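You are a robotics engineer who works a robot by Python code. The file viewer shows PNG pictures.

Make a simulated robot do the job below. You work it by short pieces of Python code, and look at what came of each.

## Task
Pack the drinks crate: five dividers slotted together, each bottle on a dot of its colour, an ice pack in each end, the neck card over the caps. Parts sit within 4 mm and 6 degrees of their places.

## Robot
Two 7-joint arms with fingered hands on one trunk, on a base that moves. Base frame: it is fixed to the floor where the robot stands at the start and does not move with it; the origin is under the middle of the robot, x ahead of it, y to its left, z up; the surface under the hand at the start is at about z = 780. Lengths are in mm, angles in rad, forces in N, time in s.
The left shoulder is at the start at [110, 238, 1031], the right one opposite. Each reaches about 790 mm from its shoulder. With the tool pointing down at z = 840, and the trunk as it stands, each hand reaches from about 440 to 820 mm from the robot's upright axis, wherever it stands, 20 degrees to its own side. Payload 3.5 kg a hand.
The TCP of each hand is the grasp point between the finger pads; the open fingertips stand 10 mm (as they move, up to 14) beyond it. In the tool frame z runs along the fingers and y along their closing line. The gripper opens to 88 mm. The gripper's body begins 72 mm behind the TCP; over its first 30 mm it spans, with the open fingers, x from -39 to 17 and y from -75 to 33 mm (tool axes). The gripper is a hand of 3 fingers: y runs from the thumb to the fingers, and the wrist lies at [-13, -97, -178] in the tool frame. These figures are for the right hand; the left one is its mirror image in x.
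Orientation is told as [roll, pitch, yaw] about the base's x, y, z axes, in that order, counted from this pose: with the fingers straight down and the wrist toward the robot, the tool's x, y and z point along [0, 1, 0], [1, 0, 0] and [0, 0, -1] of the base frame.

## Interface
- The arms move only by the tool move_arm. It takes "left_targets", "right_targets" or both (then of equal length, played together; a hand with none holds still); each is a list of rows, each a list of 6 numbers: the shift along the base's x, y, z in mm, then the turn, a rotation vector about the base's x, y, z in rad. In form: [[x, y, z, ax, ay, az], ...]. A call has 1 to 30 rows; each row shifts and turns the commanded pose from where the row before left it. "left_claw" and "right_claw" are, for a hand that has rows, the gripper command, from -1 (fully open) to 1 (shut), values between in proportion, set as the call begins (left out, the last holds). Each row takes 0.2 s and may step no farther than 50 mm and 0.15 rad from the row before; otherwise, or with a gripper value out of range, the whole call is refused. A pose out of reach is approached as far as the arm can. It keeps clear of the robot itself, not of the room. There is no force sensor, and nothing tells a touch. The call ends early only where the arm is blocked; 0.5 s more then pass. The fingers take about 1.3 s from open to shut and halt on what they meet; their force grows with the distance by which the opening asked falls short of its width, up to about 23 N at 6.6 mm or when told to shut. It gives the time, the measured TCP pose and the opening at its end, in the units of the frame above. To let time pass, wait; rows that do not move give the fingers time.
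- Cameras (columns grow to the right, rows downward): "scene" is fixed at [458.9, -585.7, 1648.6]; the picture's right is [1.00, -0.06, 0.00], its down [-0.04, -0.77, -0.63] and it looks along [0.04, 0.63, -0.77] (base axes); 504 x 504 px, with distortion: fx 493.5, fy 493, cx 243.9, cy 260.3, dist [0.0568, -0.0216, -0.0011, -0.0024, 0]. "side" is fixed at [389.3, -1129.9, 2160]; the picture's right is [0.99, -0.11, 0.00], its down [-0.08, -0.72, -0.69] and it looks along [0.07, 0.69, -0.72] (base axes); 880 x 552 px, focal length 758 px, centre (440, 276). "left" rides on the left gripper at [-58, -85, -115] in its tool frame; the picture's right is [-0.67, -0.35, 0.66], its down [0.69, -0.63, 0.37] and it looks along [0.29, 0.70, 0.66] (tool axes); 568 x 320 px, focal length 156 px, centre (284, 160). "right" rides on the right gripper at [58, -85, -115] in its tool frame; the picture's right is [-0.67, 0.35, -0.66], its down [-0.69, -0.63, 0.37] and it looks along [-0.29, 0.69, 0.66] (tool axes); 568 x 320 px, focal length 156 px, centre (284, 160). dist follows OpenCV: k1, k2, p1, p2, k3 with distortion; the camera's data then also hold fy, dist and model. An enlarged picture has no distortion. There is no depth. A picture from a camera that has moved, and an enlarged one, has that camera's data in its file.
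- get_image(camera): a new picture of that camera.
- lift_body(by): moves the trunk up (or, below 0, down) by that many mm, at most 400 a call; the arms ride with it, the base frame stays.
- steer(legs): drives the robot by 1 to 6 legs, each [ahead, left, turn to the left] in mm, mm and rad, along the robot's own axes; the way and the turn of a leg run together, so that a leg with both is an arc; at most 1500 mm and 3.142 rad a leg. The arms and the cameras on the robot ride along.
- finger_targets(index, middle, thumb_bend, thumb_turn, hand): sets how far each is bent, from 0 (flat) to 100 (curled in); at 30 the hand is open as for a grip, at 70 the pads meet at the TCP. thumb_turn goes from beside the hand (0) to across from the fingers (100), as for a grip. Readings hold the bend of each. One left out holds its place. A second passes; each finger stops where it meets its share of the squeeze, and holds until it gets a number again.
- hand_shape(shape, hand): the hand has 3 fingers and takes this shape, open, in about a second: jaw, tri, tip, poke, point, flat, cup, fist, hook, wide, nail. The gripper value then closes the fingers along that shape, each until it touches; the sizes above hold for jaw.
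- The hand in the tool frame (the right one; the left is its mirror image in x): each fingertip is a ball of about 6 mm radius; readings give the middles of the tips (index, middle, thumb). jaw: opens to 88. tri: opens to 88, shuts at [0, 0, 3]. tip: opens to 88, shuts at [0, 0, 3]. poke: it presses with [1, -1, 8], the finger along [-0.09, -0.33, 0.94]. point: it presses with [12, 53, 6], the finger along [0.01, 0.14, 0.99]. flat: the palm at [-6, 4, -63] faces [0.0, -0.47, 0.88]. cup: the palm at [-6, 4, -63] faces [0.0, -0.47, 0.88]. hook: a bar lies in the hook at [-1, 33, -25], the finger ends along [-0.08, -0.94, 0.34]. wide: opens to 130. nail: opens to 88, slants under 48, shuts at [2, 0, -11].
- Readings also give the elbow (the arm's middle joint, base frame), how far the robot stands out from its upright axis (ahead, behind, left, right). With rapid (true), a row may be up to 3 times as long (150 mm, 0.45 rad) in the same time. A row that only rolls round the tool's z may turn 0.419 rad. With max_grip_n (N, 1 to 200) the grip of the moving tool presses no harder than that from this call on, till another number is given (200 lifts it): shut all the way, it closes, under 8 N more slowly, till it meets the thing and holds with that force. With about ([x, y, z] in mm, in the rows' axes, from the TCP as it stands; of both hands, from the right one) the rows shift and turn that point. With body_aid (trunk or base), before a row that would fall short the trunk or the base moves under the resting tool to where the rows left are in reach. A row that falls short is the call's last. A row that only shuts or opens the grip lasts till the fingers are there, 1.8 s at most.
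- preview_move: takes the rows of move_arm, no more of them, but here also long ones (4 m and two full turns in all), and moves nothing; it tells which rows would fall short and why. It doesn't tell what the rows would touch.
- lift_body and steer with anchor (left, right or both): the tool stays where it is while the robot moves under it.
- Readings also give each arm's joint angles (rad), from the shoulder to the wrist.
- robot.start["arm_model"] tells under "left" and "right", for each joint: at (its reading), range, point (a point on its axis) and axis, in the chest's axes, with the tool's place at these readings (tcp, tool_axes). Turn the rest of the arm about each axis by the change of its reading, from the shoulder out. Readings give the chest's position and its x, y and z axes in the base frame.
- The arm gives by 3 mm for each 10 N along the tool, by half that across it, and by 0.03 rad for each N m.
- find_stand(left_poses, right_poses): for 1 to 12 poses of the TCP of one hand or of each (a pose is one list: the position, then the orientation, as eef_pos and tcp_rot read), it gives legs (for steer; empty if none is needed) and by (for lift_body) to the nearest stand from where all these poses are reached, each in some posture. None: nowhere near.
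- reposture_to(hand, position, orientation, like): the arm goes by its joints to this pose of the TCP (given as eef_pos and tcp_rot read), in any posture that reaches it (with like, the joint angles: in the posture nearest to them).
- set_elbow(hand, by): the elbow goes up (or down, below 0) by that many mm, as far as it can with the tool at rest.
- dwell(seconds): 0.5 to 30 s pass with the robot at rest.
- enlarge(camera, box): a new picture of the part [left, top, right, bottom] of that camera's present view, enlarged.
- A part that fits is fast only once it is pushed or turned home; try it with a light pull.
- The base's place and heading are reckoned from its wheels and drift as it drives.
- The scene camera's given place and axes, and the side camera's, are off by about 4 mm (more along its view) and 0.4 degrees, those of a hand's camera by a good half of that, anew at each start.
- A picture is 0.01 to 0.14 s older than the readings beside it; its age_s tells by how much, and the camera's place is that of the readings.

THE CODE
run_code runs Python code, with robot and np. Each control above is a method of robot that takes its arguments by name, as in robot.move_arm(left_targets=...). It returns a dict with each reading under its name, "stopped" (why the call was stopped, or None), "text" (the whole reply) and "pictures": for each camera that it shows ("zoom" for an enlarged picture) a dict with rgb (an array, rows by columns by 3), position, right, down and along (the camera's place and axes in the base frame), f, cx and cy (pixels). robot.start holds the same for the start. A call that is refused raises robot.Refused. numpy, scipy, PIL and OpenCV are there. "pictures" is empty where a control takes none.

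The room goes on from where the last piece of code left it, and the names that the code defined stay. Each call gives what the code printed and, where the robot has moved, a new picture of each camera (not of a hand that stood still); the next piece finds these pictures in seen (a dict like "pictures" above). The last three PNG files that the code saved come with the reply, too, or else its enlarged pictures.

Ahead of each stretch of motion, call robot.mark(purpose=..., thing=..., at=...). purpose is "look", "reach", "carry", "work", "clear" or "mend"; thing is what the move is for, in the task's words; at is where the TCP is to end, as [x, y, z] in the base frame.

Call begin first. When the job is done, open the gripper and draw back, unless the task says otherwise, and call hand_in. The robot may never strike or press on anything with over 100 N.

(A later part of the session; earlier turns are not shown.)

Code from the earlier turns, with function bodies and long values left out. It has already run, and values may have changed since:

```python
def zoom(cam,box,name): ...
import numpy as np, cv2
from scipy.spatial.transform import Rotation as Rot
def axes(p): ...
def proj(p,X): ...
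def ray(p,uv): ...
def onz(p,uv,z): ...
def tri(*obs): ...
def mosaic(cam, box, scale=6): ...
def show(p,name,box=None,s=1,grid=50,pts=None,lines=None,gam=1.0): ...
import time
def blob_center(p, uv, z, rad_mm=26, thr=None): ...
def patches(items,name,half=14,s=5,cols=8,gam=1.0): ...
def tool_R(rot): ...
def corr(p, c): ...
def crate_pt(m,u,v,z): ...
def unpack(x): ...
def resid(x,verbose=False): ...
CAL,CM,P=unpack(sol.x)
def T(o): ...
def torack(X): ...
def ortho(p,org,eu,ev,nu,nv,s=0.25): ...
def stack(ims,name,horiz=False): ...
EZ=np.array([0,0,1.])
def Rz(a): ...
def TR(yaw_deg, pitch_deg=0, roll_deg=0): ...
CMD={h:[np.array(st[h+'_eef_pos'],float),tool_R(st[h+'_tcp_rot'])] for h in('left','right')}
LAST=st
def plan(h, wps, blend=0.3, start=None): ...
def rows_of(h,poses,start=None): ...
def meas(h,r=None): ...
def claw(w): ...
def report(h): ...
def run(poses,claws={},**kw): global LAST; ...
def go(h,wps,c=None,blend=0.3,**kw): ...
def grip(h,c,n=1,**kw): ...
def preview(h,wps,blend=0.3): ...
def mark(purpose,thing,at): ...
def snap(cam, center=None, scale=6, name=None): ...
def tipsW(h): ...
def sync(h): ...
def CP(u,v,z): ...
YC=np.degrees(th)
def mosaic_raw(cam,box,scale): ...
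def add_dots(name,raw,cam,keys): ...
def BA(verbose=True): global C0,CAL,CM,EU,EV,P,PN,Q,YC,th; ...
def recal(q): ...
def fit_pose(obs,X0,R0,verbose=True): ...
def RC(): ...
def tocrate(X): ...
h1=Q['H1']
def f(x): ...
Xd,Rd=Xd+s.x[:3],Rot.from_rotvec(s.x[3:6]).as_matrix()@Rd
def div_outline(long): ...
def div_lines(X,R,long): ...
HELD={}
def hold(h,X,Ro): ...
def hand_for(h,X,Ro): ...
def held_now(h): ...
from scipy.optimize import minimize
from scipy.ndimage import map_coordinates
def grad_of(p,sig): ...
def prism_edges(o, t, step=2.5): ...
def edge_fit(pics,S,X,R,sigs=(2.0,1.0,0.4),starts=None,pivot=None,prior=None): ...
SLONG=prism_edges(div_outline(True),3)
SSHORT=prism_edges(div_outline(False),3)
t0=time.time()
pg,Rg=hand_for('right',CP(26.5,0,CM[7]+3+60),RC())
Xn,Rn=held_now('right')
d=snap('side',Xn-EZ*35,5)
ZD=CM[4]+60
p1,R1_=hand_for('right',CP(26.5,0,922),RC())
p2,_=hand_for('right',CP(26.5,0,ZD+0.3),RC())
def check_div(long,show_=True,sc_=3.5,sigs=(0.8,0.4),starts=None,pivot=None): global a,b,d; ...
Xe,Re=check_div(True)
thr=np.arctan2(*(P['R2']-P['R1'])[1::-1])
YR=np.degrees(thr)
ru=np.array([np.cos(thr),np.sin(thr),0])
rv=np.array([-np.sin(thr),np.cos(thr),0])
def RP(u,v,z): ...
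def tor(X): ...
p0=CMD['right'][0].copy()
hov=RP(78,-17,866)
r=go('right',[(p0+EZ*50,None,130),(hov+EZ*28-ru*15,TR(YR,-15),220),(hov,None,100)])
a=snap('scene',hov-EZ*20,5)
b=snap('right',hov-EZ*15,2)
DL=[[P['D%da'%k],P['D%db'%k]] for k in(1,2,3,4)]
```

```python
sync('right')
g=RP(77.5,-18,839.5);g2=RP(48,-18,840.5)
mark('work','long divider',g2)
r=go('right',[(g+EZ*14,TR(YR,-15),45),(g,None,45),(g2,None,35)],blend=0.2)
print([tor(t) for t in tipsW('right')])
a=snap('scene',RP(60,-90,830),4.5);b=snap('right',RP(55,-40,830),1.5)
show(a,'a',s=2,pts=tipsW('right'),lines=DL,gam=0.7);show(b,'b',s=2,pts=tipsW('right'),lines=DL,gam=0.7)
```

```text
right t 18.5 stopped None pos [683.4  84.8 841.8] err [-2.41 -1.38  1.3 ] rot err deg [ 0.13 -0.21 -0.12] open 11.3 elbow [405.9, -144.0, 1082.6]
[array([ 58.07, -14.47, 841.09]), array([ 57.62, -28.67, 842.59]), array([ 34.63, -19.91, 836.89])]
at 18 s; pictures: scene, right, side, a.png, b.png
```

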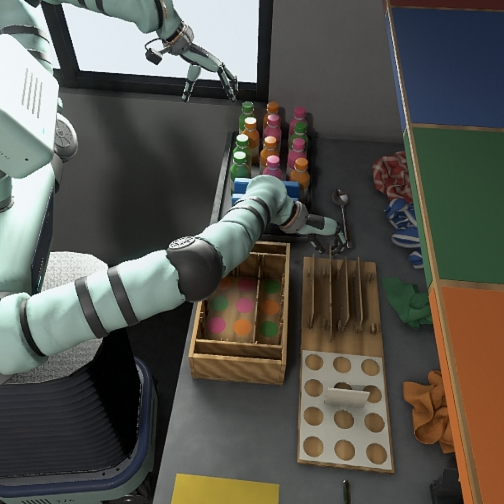

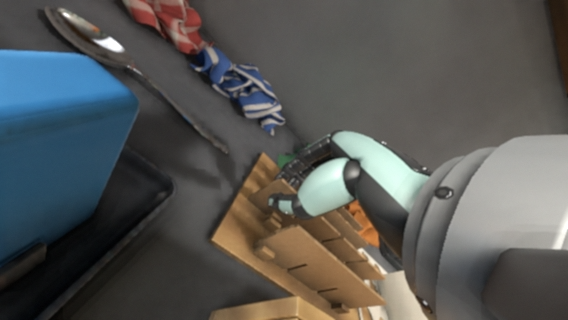

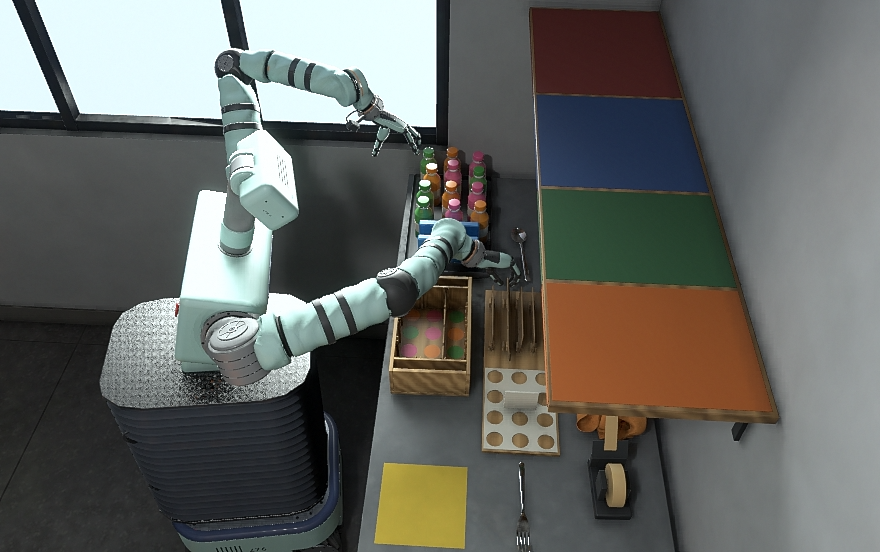

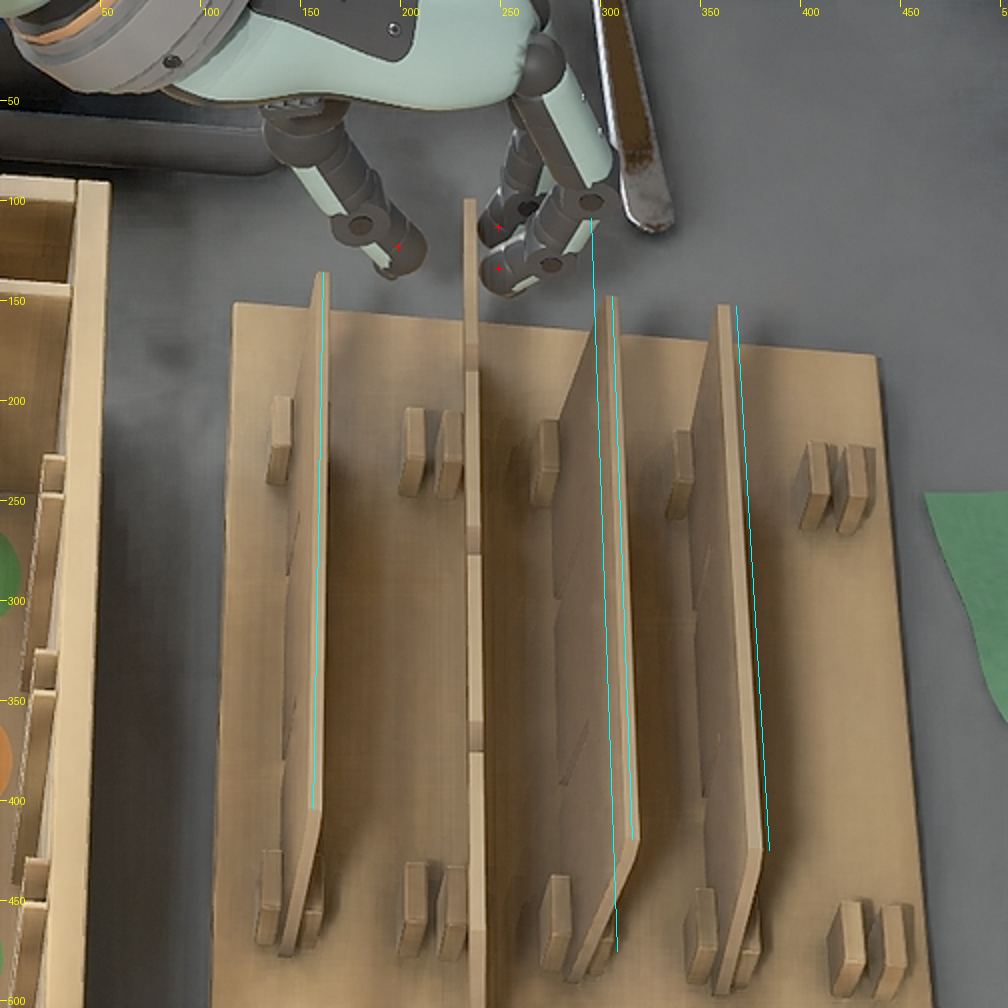

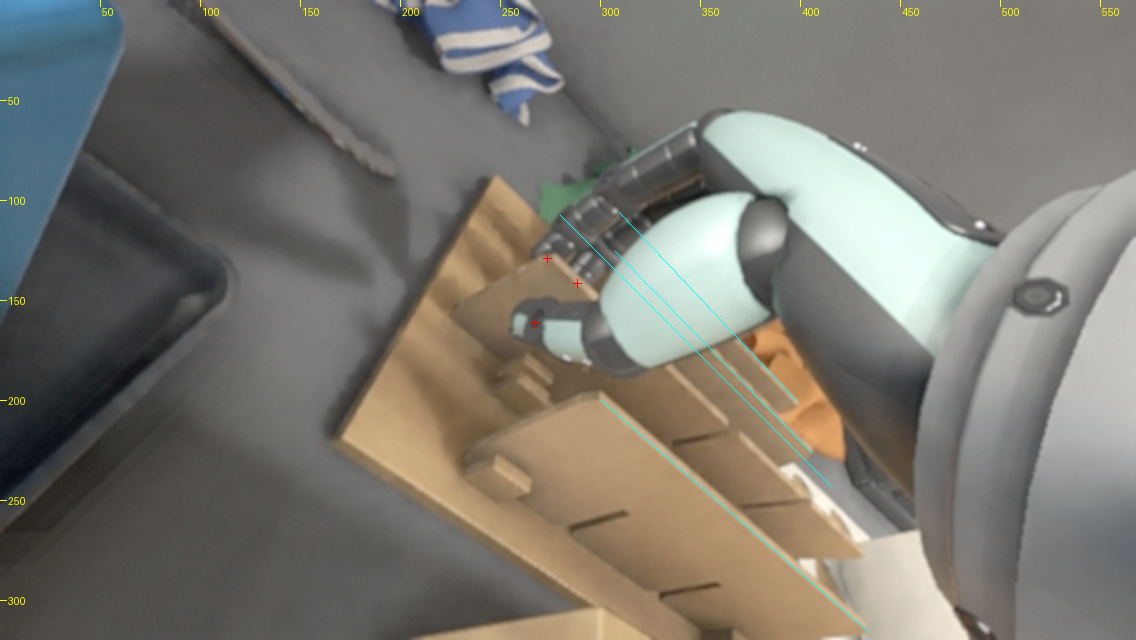

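```python
RR=np.array([ru,rv,EZ]).T
X0=RP(49,-114,848);R0=RR@Rot.from_rotvec([0,np.radians(-8),0]).as_matrix()
Xe,Re=edge_fit([a,b],SLONG,X0,R0,sigs=(1.2,0.5))
print(tor(Xe),np.degrees(Rot.from_matrix(RR.T@Re).as_rotvec()))
sync('right')
g=RP(48.5,tor(Xe)[1]+24,840.8)
mark('reach','long divider',g)
r=go('right',[(RP(48,-26,841.3),TR(YR,-15),40),(g,None,70)],blend=0.25)
print([tor(t) for t in tipsW('right')])
a=snap('scene',RP(60,-110,830),4.5);b=snap('right',RP(55,-90,830),1.5)
Xe,Re=edge_fit([a,b],SLONG,Xe,Re,sigs=(1.2,0.5))
print(tor(Xe),np.degrees(Rot.from_matrix(RR.T@Re).as_rotvec()))
show(a,'a',s=2,pts=tipsW('right'),lines=div_lines(Xe,Re,True),gam=0.7);show(b,'b',s=2,pts=tipsW('right'),lines=div_lines(Xe,Re,True),gam=0.7)
```

```text
edge score [np.float64(-1.139)] [ 0.97  0.4   0.92 -0.31 -0.76 -0.2 ]
[  49.9  -113.45  848.92] [-0.17 -8.69 -0.16]
right t 20.2 stopped None pos [674.9  15.9 840.6] err [ 0.05  0.33 -0.2 ] rot err deg [ 0.16  0.31 -0.14] open 11.3 elbow [417.9, -213.7, 1102.3]
[array([ 60.72, -83.85, 839.77]), array([ 60.28, -98.05, 841.3 ]), array([ 37.25, -89.28, 835.79])]
edge score [np.float64(-1.104)] [ 0.18 -0.66 -1.42  0.24  0.19 -0.19]
[  50.18 -114.07  847.49] [-0.   -8.5  -0.34]
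at 20 s; pictures: scene, right, side, a.png, b.png
```

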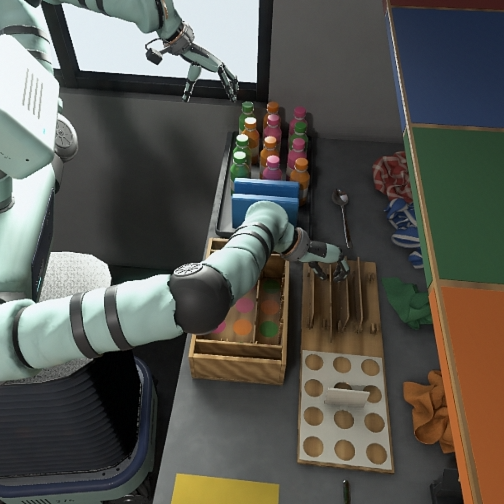

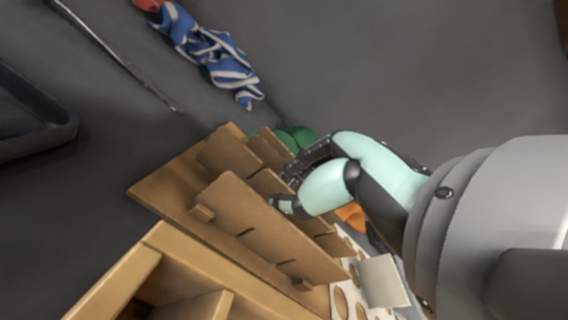

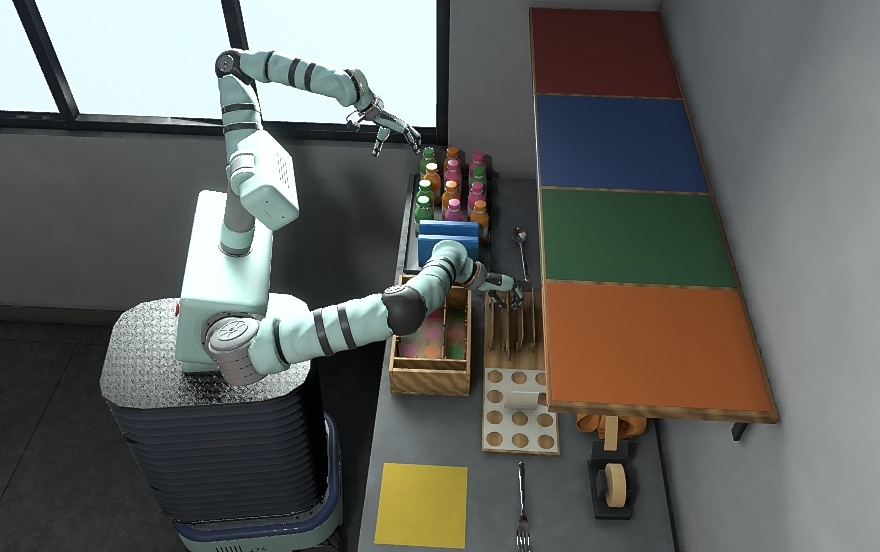

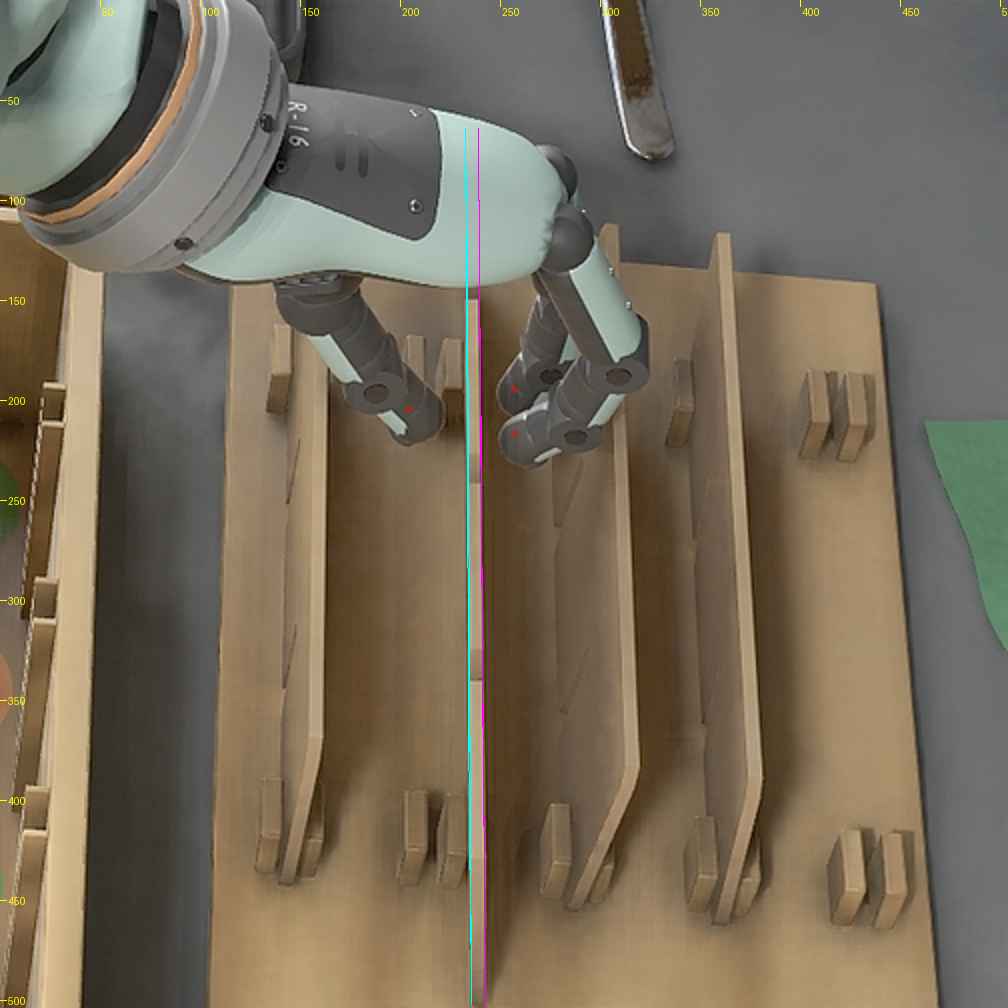

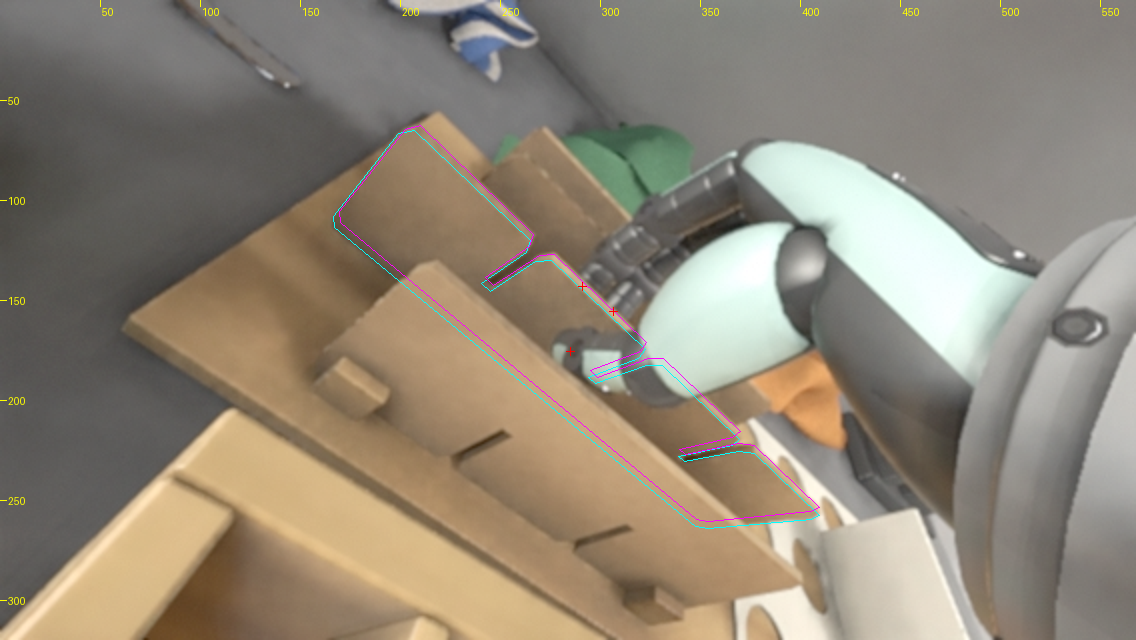

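```python
p0=CMD['right'][0]+ru*1.5
mark('reach','long divider',p0)
r=run({'right':[(p0,CMD['right'][1])]*4},{'right':1.0})
print(r['right_fingertips'])
pg,Rg=hand_for('right',CP(-26.5,0,936),RC())
mark('carry','long divider',pg)
r=go('right',[(p0+EZ*20,None,80),(p0+EZ*92-ru*3,None,150),(pg,Rg,200)])
print(r['right_fingertips'])
starts=[[0,0,dz,0,np.radians(t)/0.015,np.radians(y)/0.015] for t in(-6,-3,0,3,6) for y in(-4,-2,0,2,4) for dz in(-1.5,0.5)]
Xe,Re=check_div(True,sigs=(1.5,0.8,0.4),starts=starts,pivot=meas('right')[0])
```

```text
right t 21.4 stopped None pos [676.7  15.3 840.9] err [ 0.37 -0.03  0.1 ] rot err deg [0.12 0.38 0.08] open 0.2 elbow [418.4, -212.7, 1103.6]
[[4.7, 3.8, 3.3], [-9.6, 3.8, 1.7], [0.1, -6.1, 1.7]]
right t 24.1 stopped None pos [473.7 -13.8 928.3] err [ 2.08 -1.34  1.29] rot err deg [ 0.16 -0.01 -0.05] open 0.1 elbow [365.2, -262.6, 1217.2]
[[5.2, 3.3, 3.8], [-9.6, 3.8, 1.7], [0.1, -6.1, 1.7]]
edge score [np.float64(-1.265), np.float64(-1.208)] [-1.93 -3.41 -3.23 -2.33  2.49 -2.73]
divider in crate [-26.31  -4.35 934.87] [-2.14  1.83 -2.39]
at 24 s; pictures: scene, right, side, a.png, b.png
```

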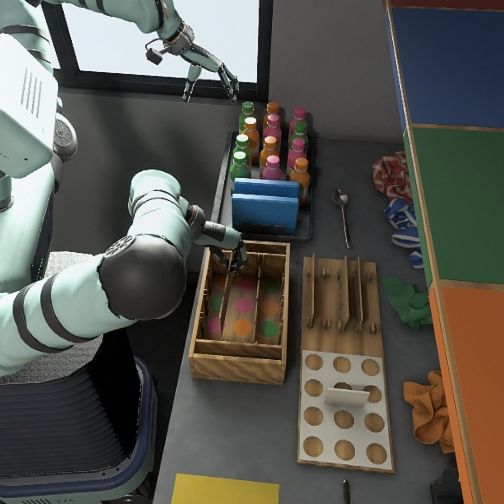

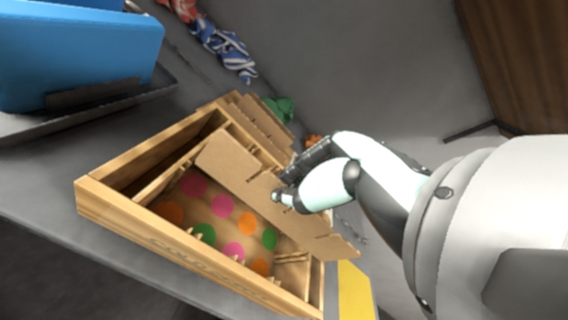

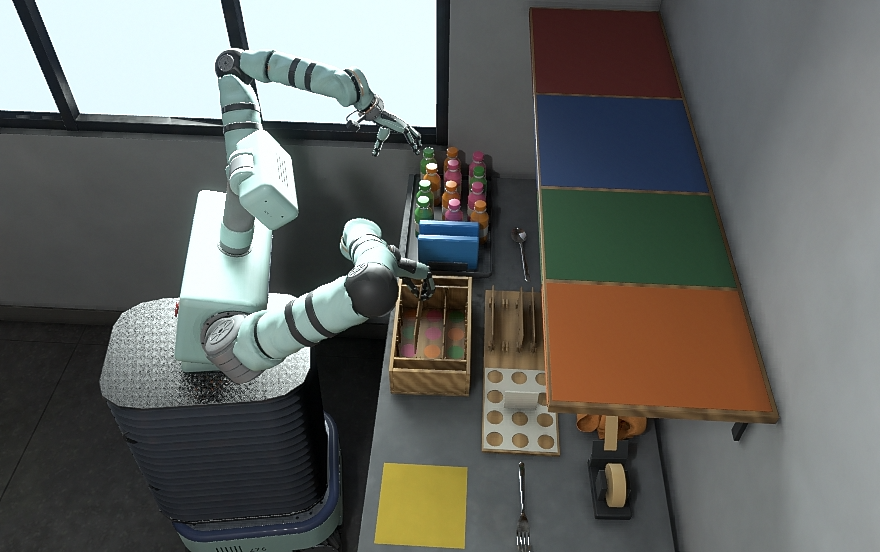

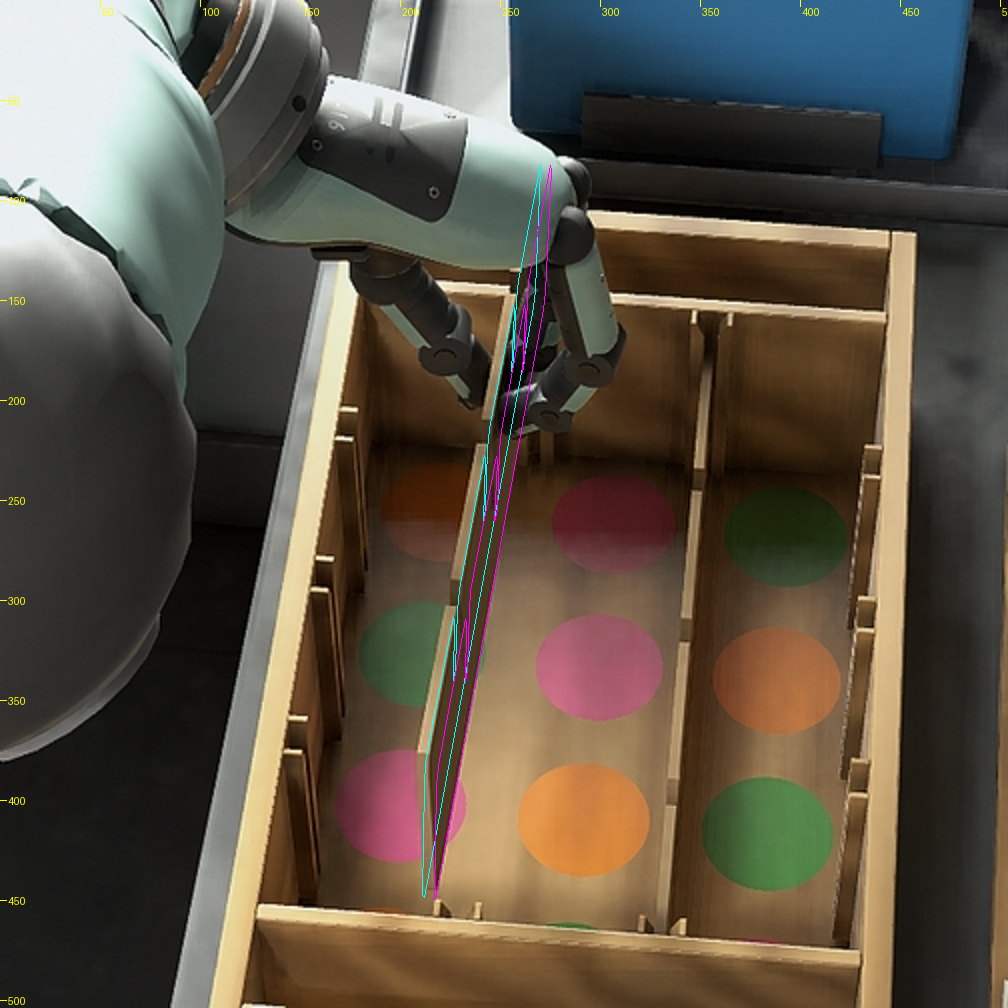

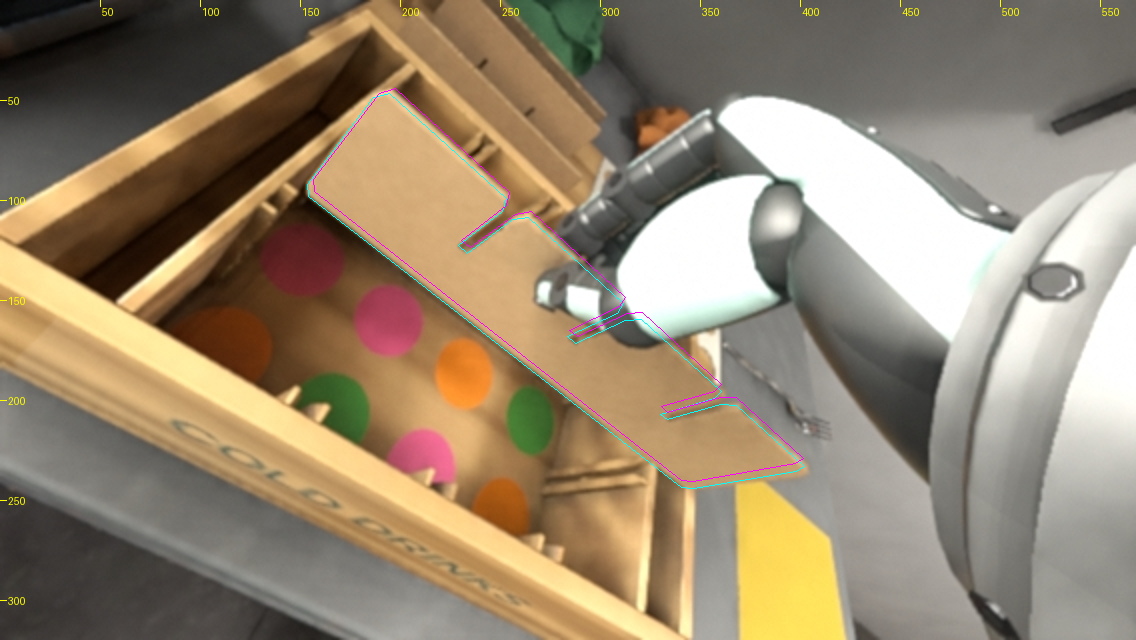

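```python
def crate_check(pics,keys):
    for q in pics:
        E=[]
        for k in keys:
            X=P[('dot',)+k]
            uv0=proj(q,X)
            if uv0.min()<40 or uv0[0]>q['rgb'].shape[1]-40 or uv0[1]>q['rgb'].shape[0]-40: continue
            uv,r_,e=blob_center(q,uv0,X[2])
            if e<0.16 and abs(r_-19)<0.4:E.append((onz(q,uv,X[2])-X)@RC())
        print(q.get('cam'),len(E),np.mean(E,0) if E else None)
ALLD=[(i,j) for i in range(3) for j in range(4)]
crate_check([a,b,d],ALLD)
pv=meas('right')[0]
starts=[[du,dv,dz,0,t,0] for du in(-3,-2,-1,0) for dv in(0,1.5) for dz in(0,1.5) for t in(-3,-1.5,0)]
X2,R2=edge_fit([a,b,d],SLONG,Xe,Re,sigs=(0.6,0.35),starts=starts,pivot=pv)
print(tocrate(X2),np.degrees(Rot.from_matrix(RC().T@R2).as_rotvec()))
show(a,'a',box=[180,120,320,470],s=3.5,lines=div_lines(X2,R2,True),gam=0.7)
show(d,'b',box=[380,60,520,500],s=3,lines=div_lines(X2,R2,True),gam=0.7)
show(b,'c',box=[130,30,430,260],s=4,lines=div_lines(X2,R2,True),gam=0.9)
```

```text
scene 6 [ 0.14 -0.09  0.  ]
right 0 None
side 7 [-0.02 -0.02 -0.  ]
edge score [np.float64(-1.539), np.float64(-1.539), np.float64(-1.537)] [-2.19  1.28  1.53 -0.58 -2.95  0.27]
[-28.85  -3.4  936.41] [-2.21 -0.76 -2.21]
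at 24 s; pictures: a.png, b.png, c.png
```

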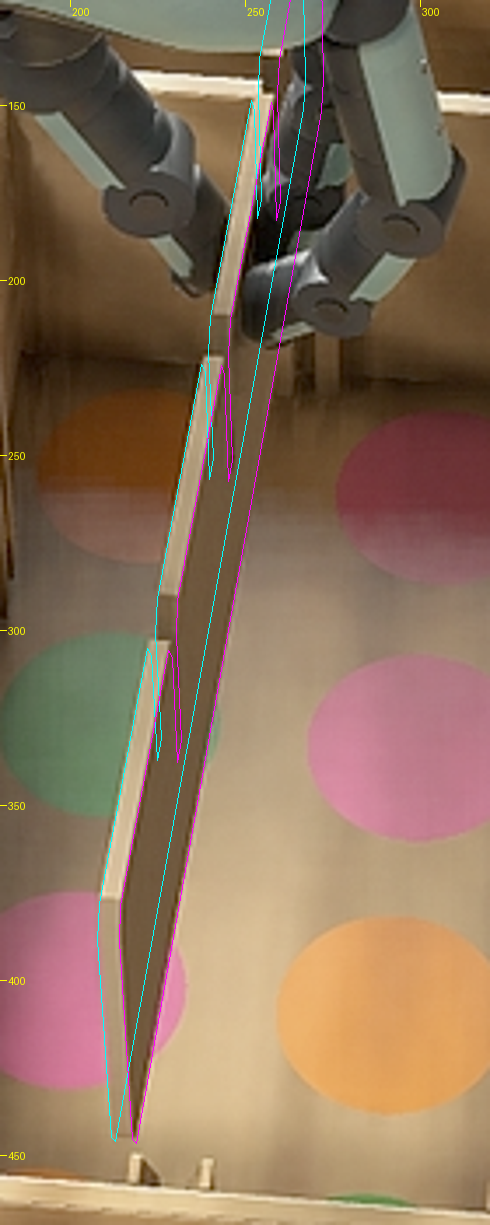

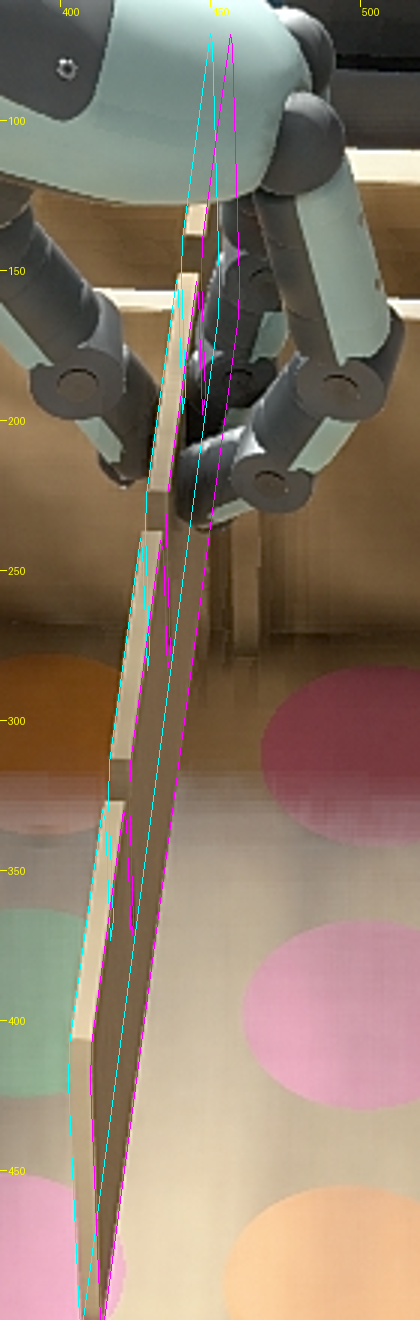

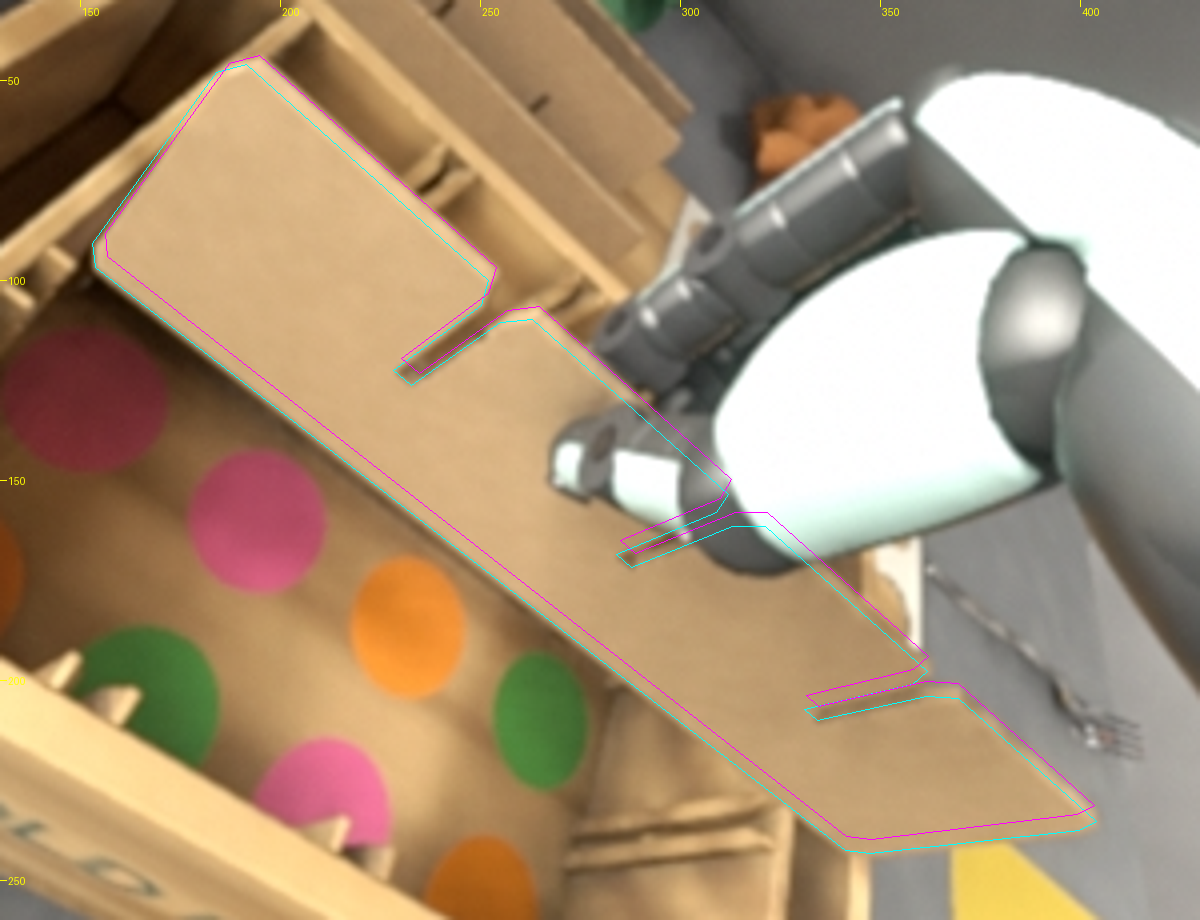

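```python
def insert(u,v,Rref,thing,ztop=None):
    sync('right')
    pg,Rg=hand_for('right',CP(u,v,CM[7]+3+60),Rref);p2,_=hand_for('right',CP(u,v,ZD-0.5),Rref)
    mark('carry',thing,p2)
    go('right',[(pg,Rg,25)])
    Xn,Rn=held_now('right');e=tocrate(Xn)-[u,v,0];er=np.degrees(Rot.from_matrix(Rn@Rref.T).as_rotvec())
    print('over the guides',e,er)
    assert np.abs(e[:2]).max()<3 and np.abs(er).max()<1
    sync('right')
    p1=pg-EZ*5
    go('right',[(p1,Rg,15),(p1-EZ*14,None,35),(p2+EZ*6,None,70),(p2,None,30)])
    print(LAST['right_fingertips'])
hold('right',X2,R2)
insert(-26.5,0,RC(),'long divider')
Xe,Re=check_div(True)
crate_check([a,d],ALLD)
```

```text
right t 25.1 stopped None pos [475.1  -9.2 917.2] err [-0.42  1.02 -2.08] rot err deg [-0.24  0.15  0.05] open 0.1 elbow [374.7, -267.8, 1212.2]
over the guides [ -0.53   0.98 924.49] [-0.24  0.15  0.05]
right t 27.4 stopped None pos [475.4  -9.3 842.4] err [-0.12  0.92  1.3 ] rot err deg [0.26 0.01 0.05] open 0.1 elbow [399.2, -248.3, 1166.9]
[[5.2, 3.3, 3.8], [-9.2, 3.6, 2.5], [-0.7, -6.3, 2.6]]
edge score [np.float64(-1.287)] [ 0.68 -1.07  0.87  0.45  4.78 -0.05]
divider in crate [-25.89  -0.1  850.33] [0.04 4.17 0.  ]
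scene 5 [ 0.01 -0.14  0.  ]
side 5 [-0.02 -0.08 -0.  ]
at 27 s; pictures: scene, right, side, a.png, b.png
```

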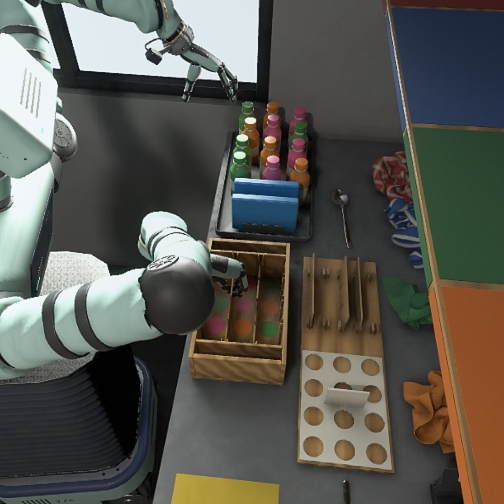

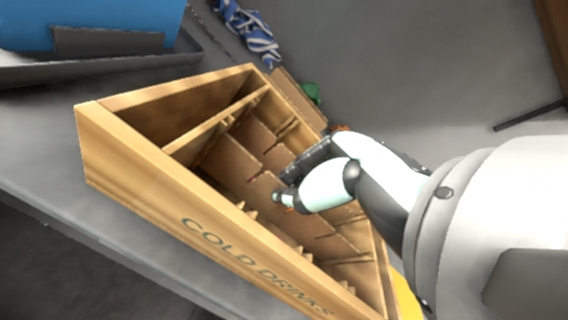

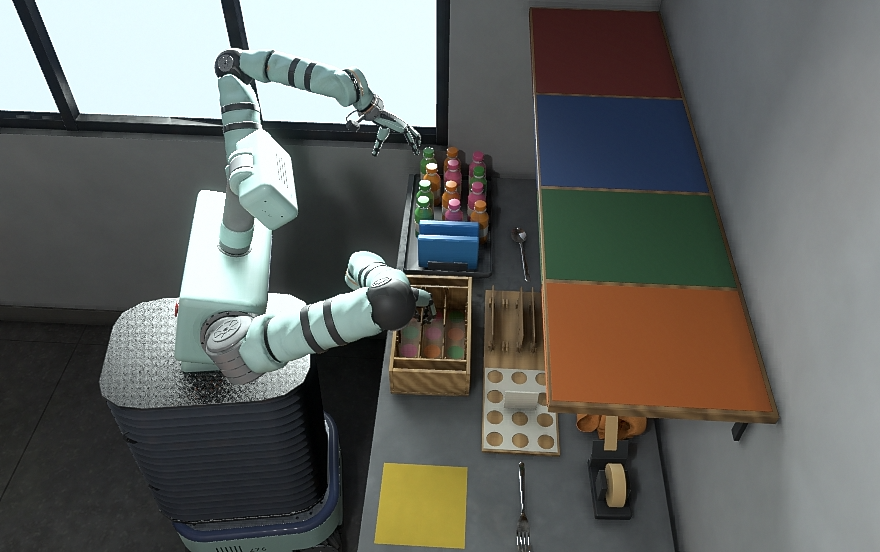

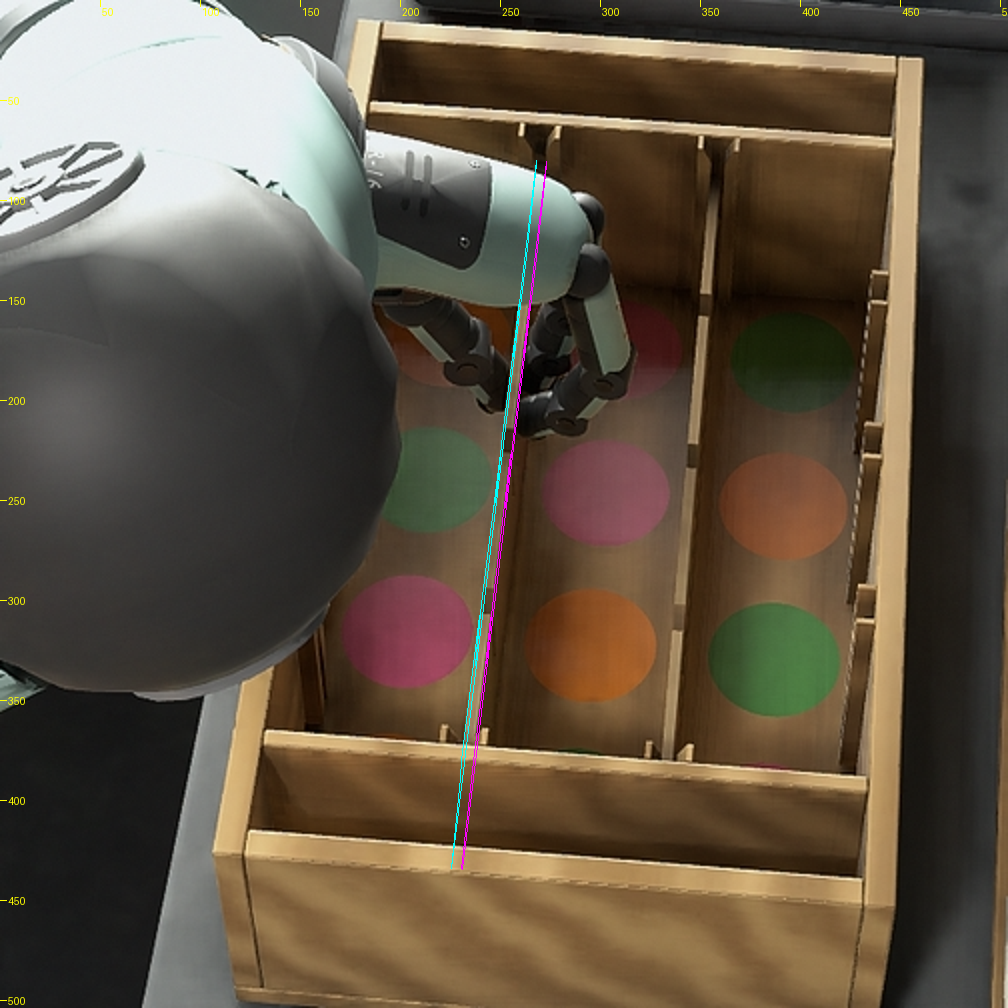

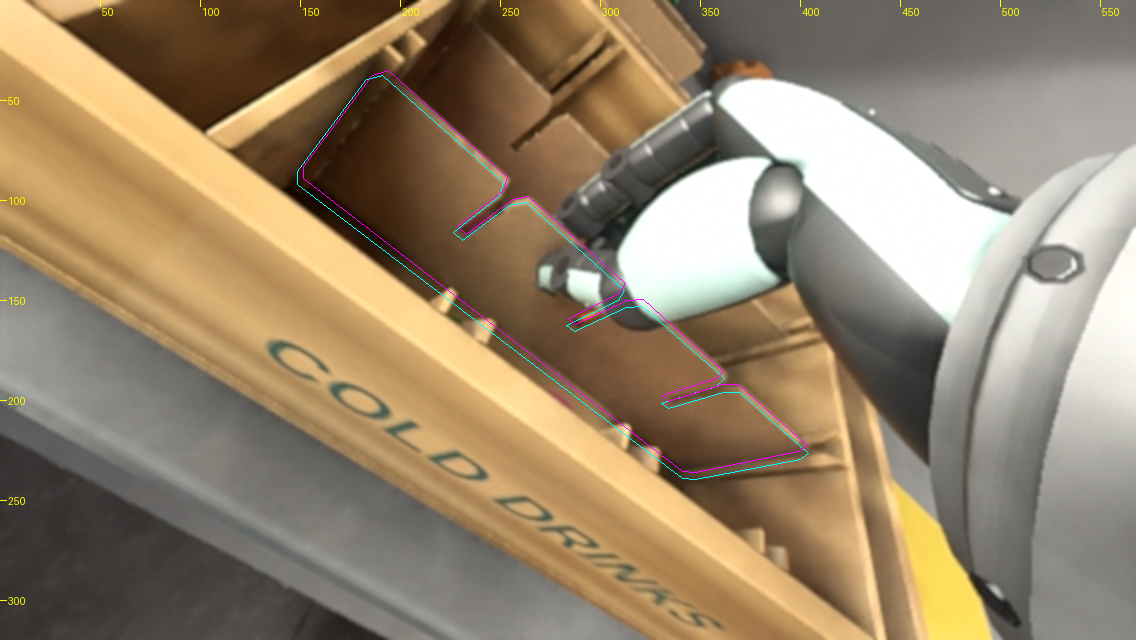

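```python
p0=CMD['right'][0].copy()
hov=RP(109.3,-113,866)
wps=[(p0+EZ*50,None,130),(hov+EZ*28-ru*15,TR(YR,-10),220),(hov,None,100)]
preview('right',wps)
r=robot.preview_move(right_targets=rows_of('right',[(hov,TR(YR,-10)),(hov-EZ*25,TR(YR,-10)),(hov+EZ*65,TR(YR,-10)),(CP(100,30,930),TR(35,-9)),(CP(0,53,930),TR(YC+90,-8)),(CP(0,53,840),TR(YC+90,-8)),(CP(0,53,930),TR(YC+90,-8)),(CP(0,-53,930),TR(YC+90,-8)),(CP(0,-53,840),TR(YC+90,-8))]))
print(r['text'])
mark('clear','long divider',p0+EZ*50)
grip('right',claw(11))
mark('reach','short divider',hov)
r=go('right',wps)
print([tor(t) for t in tipsW('right')])
def rack_fit(u,tilt):
    global a,b
    X0=RP(u,-114.9,848.3);R0=RR@Rot.from_rotvec([0,np.radians(tilt),0]).as_matrix()
    a=snap('scene',X0-EZ*15,5);b=snap('right',X0-EZ*15,1.5)
    Xe,Re=edge_fit([a,b],SSHORT,X0,R0,sigs=(0.6,0.35),starts=[[du,0,0,0,du/60/0.015,0] for du in(-1,0,1)])
    print('in rack',tor(Xe),np.degrees(Rot.from_matrix(RR.T@Re).as_rotvec()))
    show(a,'a',s=2,pts=tipsW('right'),lines=div_lines(Xe,Re,False),gam=0.7);show(b,'b',s=2,pts=tipsW('right'),lines=div_lines(Xe,Re,False),gam=0.7)
    return Xe,Re
Xe,Re=rack_fit(108.7,-3)
```

```text
every row is in reach
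right fingertips at the last pose, as now bent (base frame): [[734.0, -12.0, 864.0], [733.0, -27.0, 864.0], [725.0, -17.0, 864.0]]
every row is in reach
right fingertips at the last pose, as now bent (base frame): [[483.0, -87.0, 838.0], [497.0, -88.0, 838.0], [487.0, -97.0, 838.0]]
right t 28.8 stopped None pos [475.  -9. 842.] err [-0.52  1.22  0.9 ] rot err deg [0.26 0.01 0.05] open 12.1 elbow [397.3, -246.2, 1165.1]
right t 31.3 stopped None pos [730.4 -17.  865.7] err [-0.68  0.42 -0.3 ] rot err deg [ 0.22  0.29 -0.08] open 12.2 elbow [420.7, -219.2, 1101.2]
[array([ 120.23, -108.2 ,  863.95]), array([ 120.26, -121.9 ,  864.22]), array([  97.3 , -112.46,  861.55])]
edge score [np.float64(-0.751), np.float64(-0.75), np.float64(-0.75)] [ 0.15  0.1  -0.62 -0.01 -0.18 -0.18]
in rack [ 108.84 -114.77  847.68] [ 0.01 -3.15 -0.16]
at 31 s; pictures: scene, right, side, a.png, b.png
```

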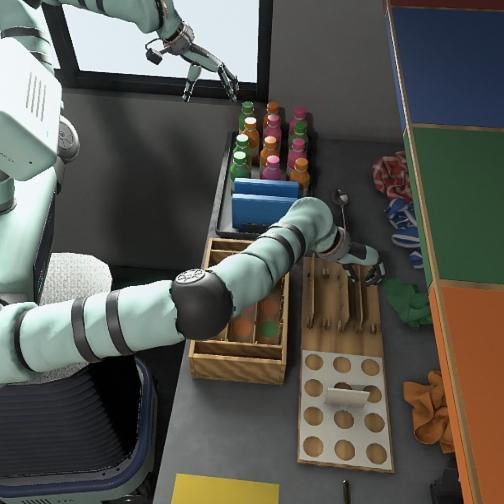

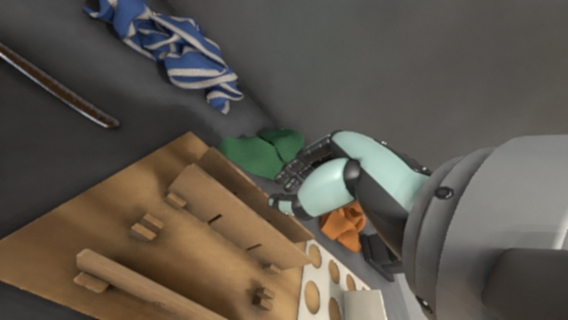

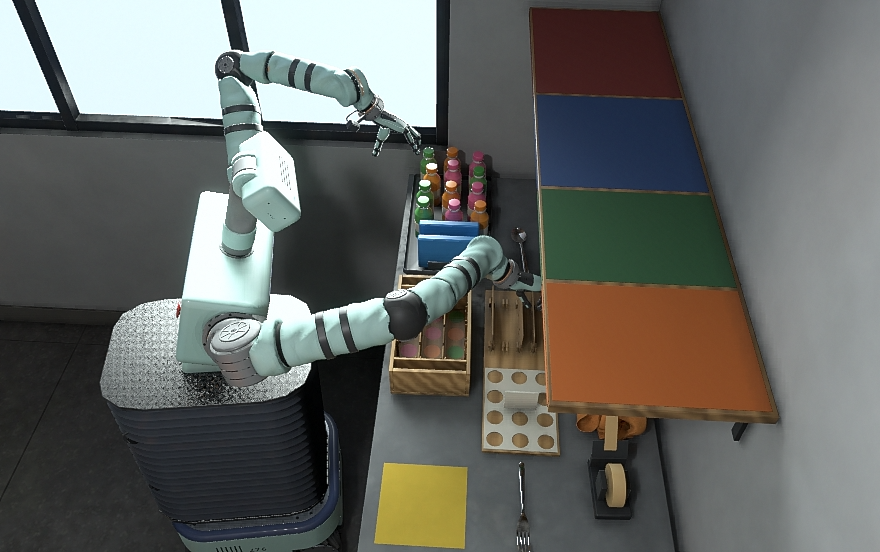

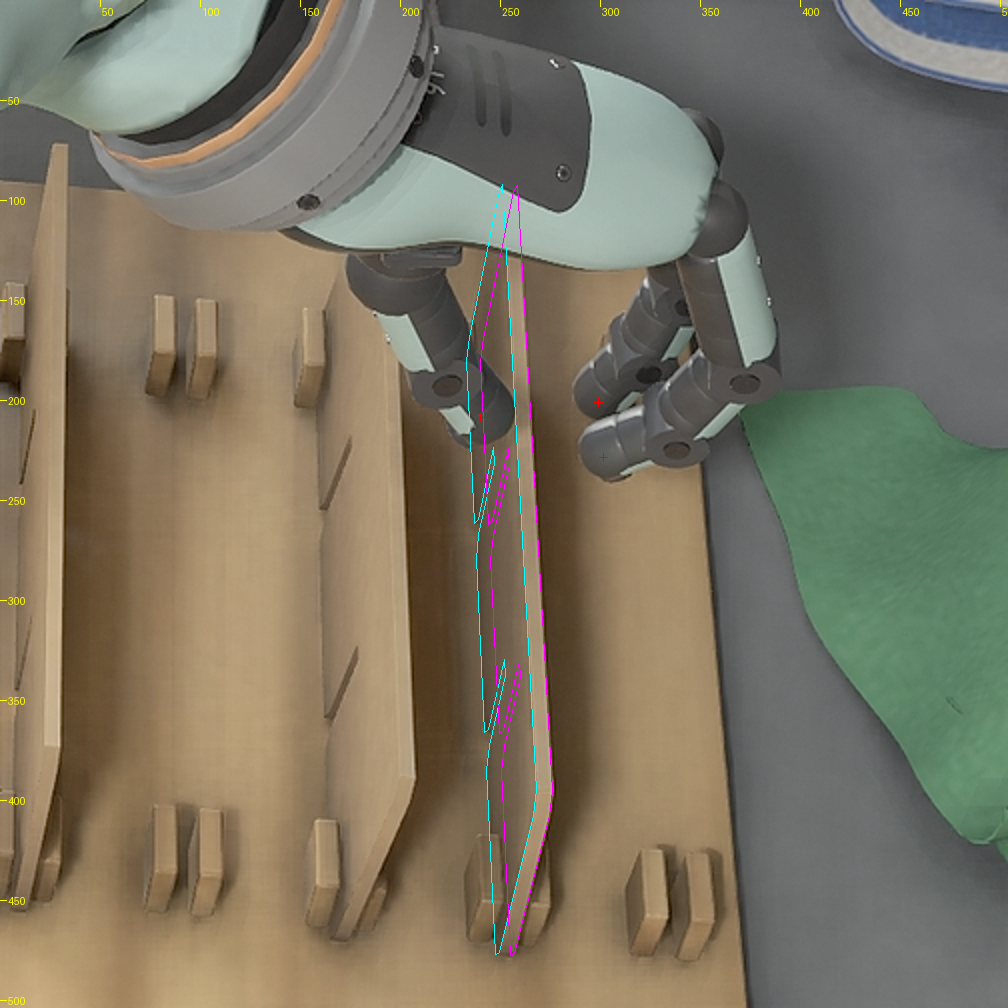

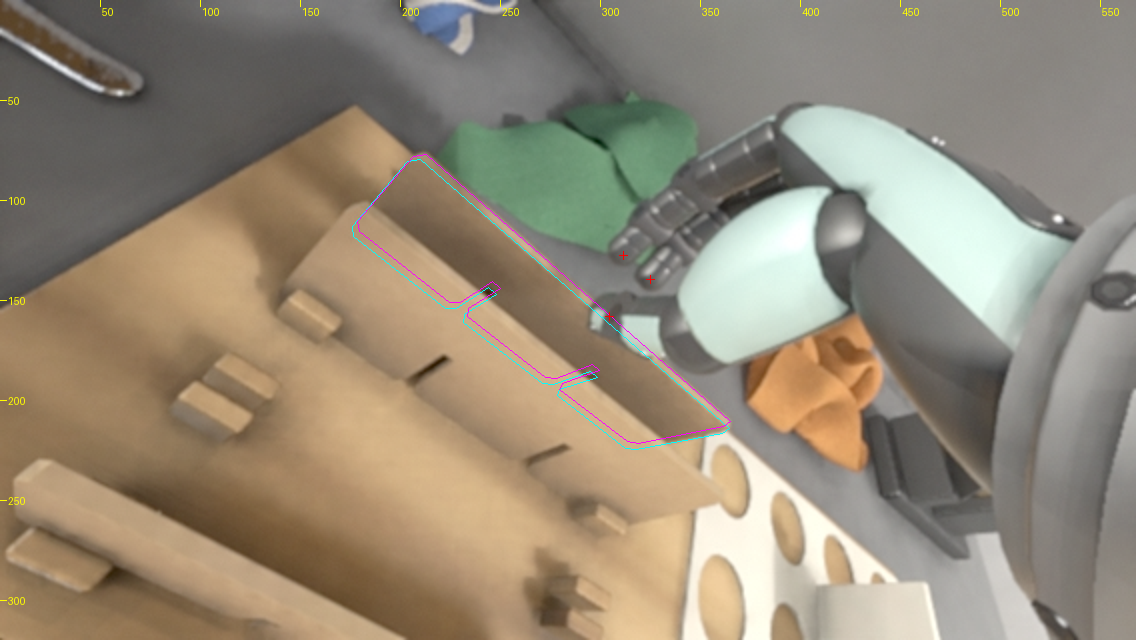

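```python
RS=lambda: RC()@Rz(np.pi/2)
def take_short(Xe,Re,v,pitch):
    sync('right')
    q=tor(Xe);g=RP(q[0]-10*(Re[:,2]@ru)+0.6,q[1]+2,839.8)
    mark('reach','short divider',g)
    go('right',[(g+EZ*12,TR(YR,pitch),50),(g,None,50)],blend=0.2)
    r=grip('right',1.0);print(r['right_fingertips'])
    hold('right',Xe,Re)
    pg,Rg=hand_for('right',CP(0,v,936),RS())
    mark('carry','short divider',pg)
    Rm=Rot.from_rotvec([0,0,np.radians(8)]).as_matrix()@CMD['right'][1]
    r=go('right',[(g+EZ*22,None,80),(g+EZ*70,None,150),(g+EZ*95-ru*15,Rm,150),(pg,Rg,200)])
    print(r['right_fingertips'])
def check_short(v=None):
    global a,b,d,l
    Xn,Rn=held_now('right');pv=meas('right')[0]
    a=snap('scene',Xn-EZ*35,3.5);b=snap('right',Xn-EZ*30,1.5);d=snap('side',Xn-EZ*35,5);l=snap('left',Xn-EZ*30,4)
    return Xn,Rn,pv
take_short(Xe,Re,53,-10)
Xn,Rn,pv=check_short()
show(a,'a',s=2,lines=div_lines(Xn,Rn,False));show(b,'b',s=2,lines=div_lines(Xn,Rn,False));show(l,'c',s=2,lines=div_lines(Xn,Rn,False))
```

```text
right t 32.4 stopped None pos [731.1 -16.7 840.4] err [-0.69  0.61  0.6 ] rot err deg [ 0.19 -0.23 -0.07] open 12.2 elbow [418.1, -218.4, 1085.9]
right t 33.5 stopped None pos [731.2 -16.4 840.3] err [-0.59  0.91  0.5 ] rot err deg [ 0.19 -0.23 -0.07] open 0.5 elbow [418.1, -218.4, 1085.9]
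[[4.9, 2.9, 2.3], [-9.1, 4.1, 3.0], [0.3, -8.1, 1.8]]
right t 37.0 stopped None pos [561.9   5.9 933.9] err [61.38 -7.91  5.3 ] rot err deg [  0.57  -0.62 -23.38] open 0.0 elbow [370.0, -347.0, 1171.3]
[[4.9, 2.9, 2.3], [-6.6, 3.5, 3.6], [0.1, -5.8, 2.0]]
at 37 s; pictures: scene, right, side, a.png, b.png, c.png
```

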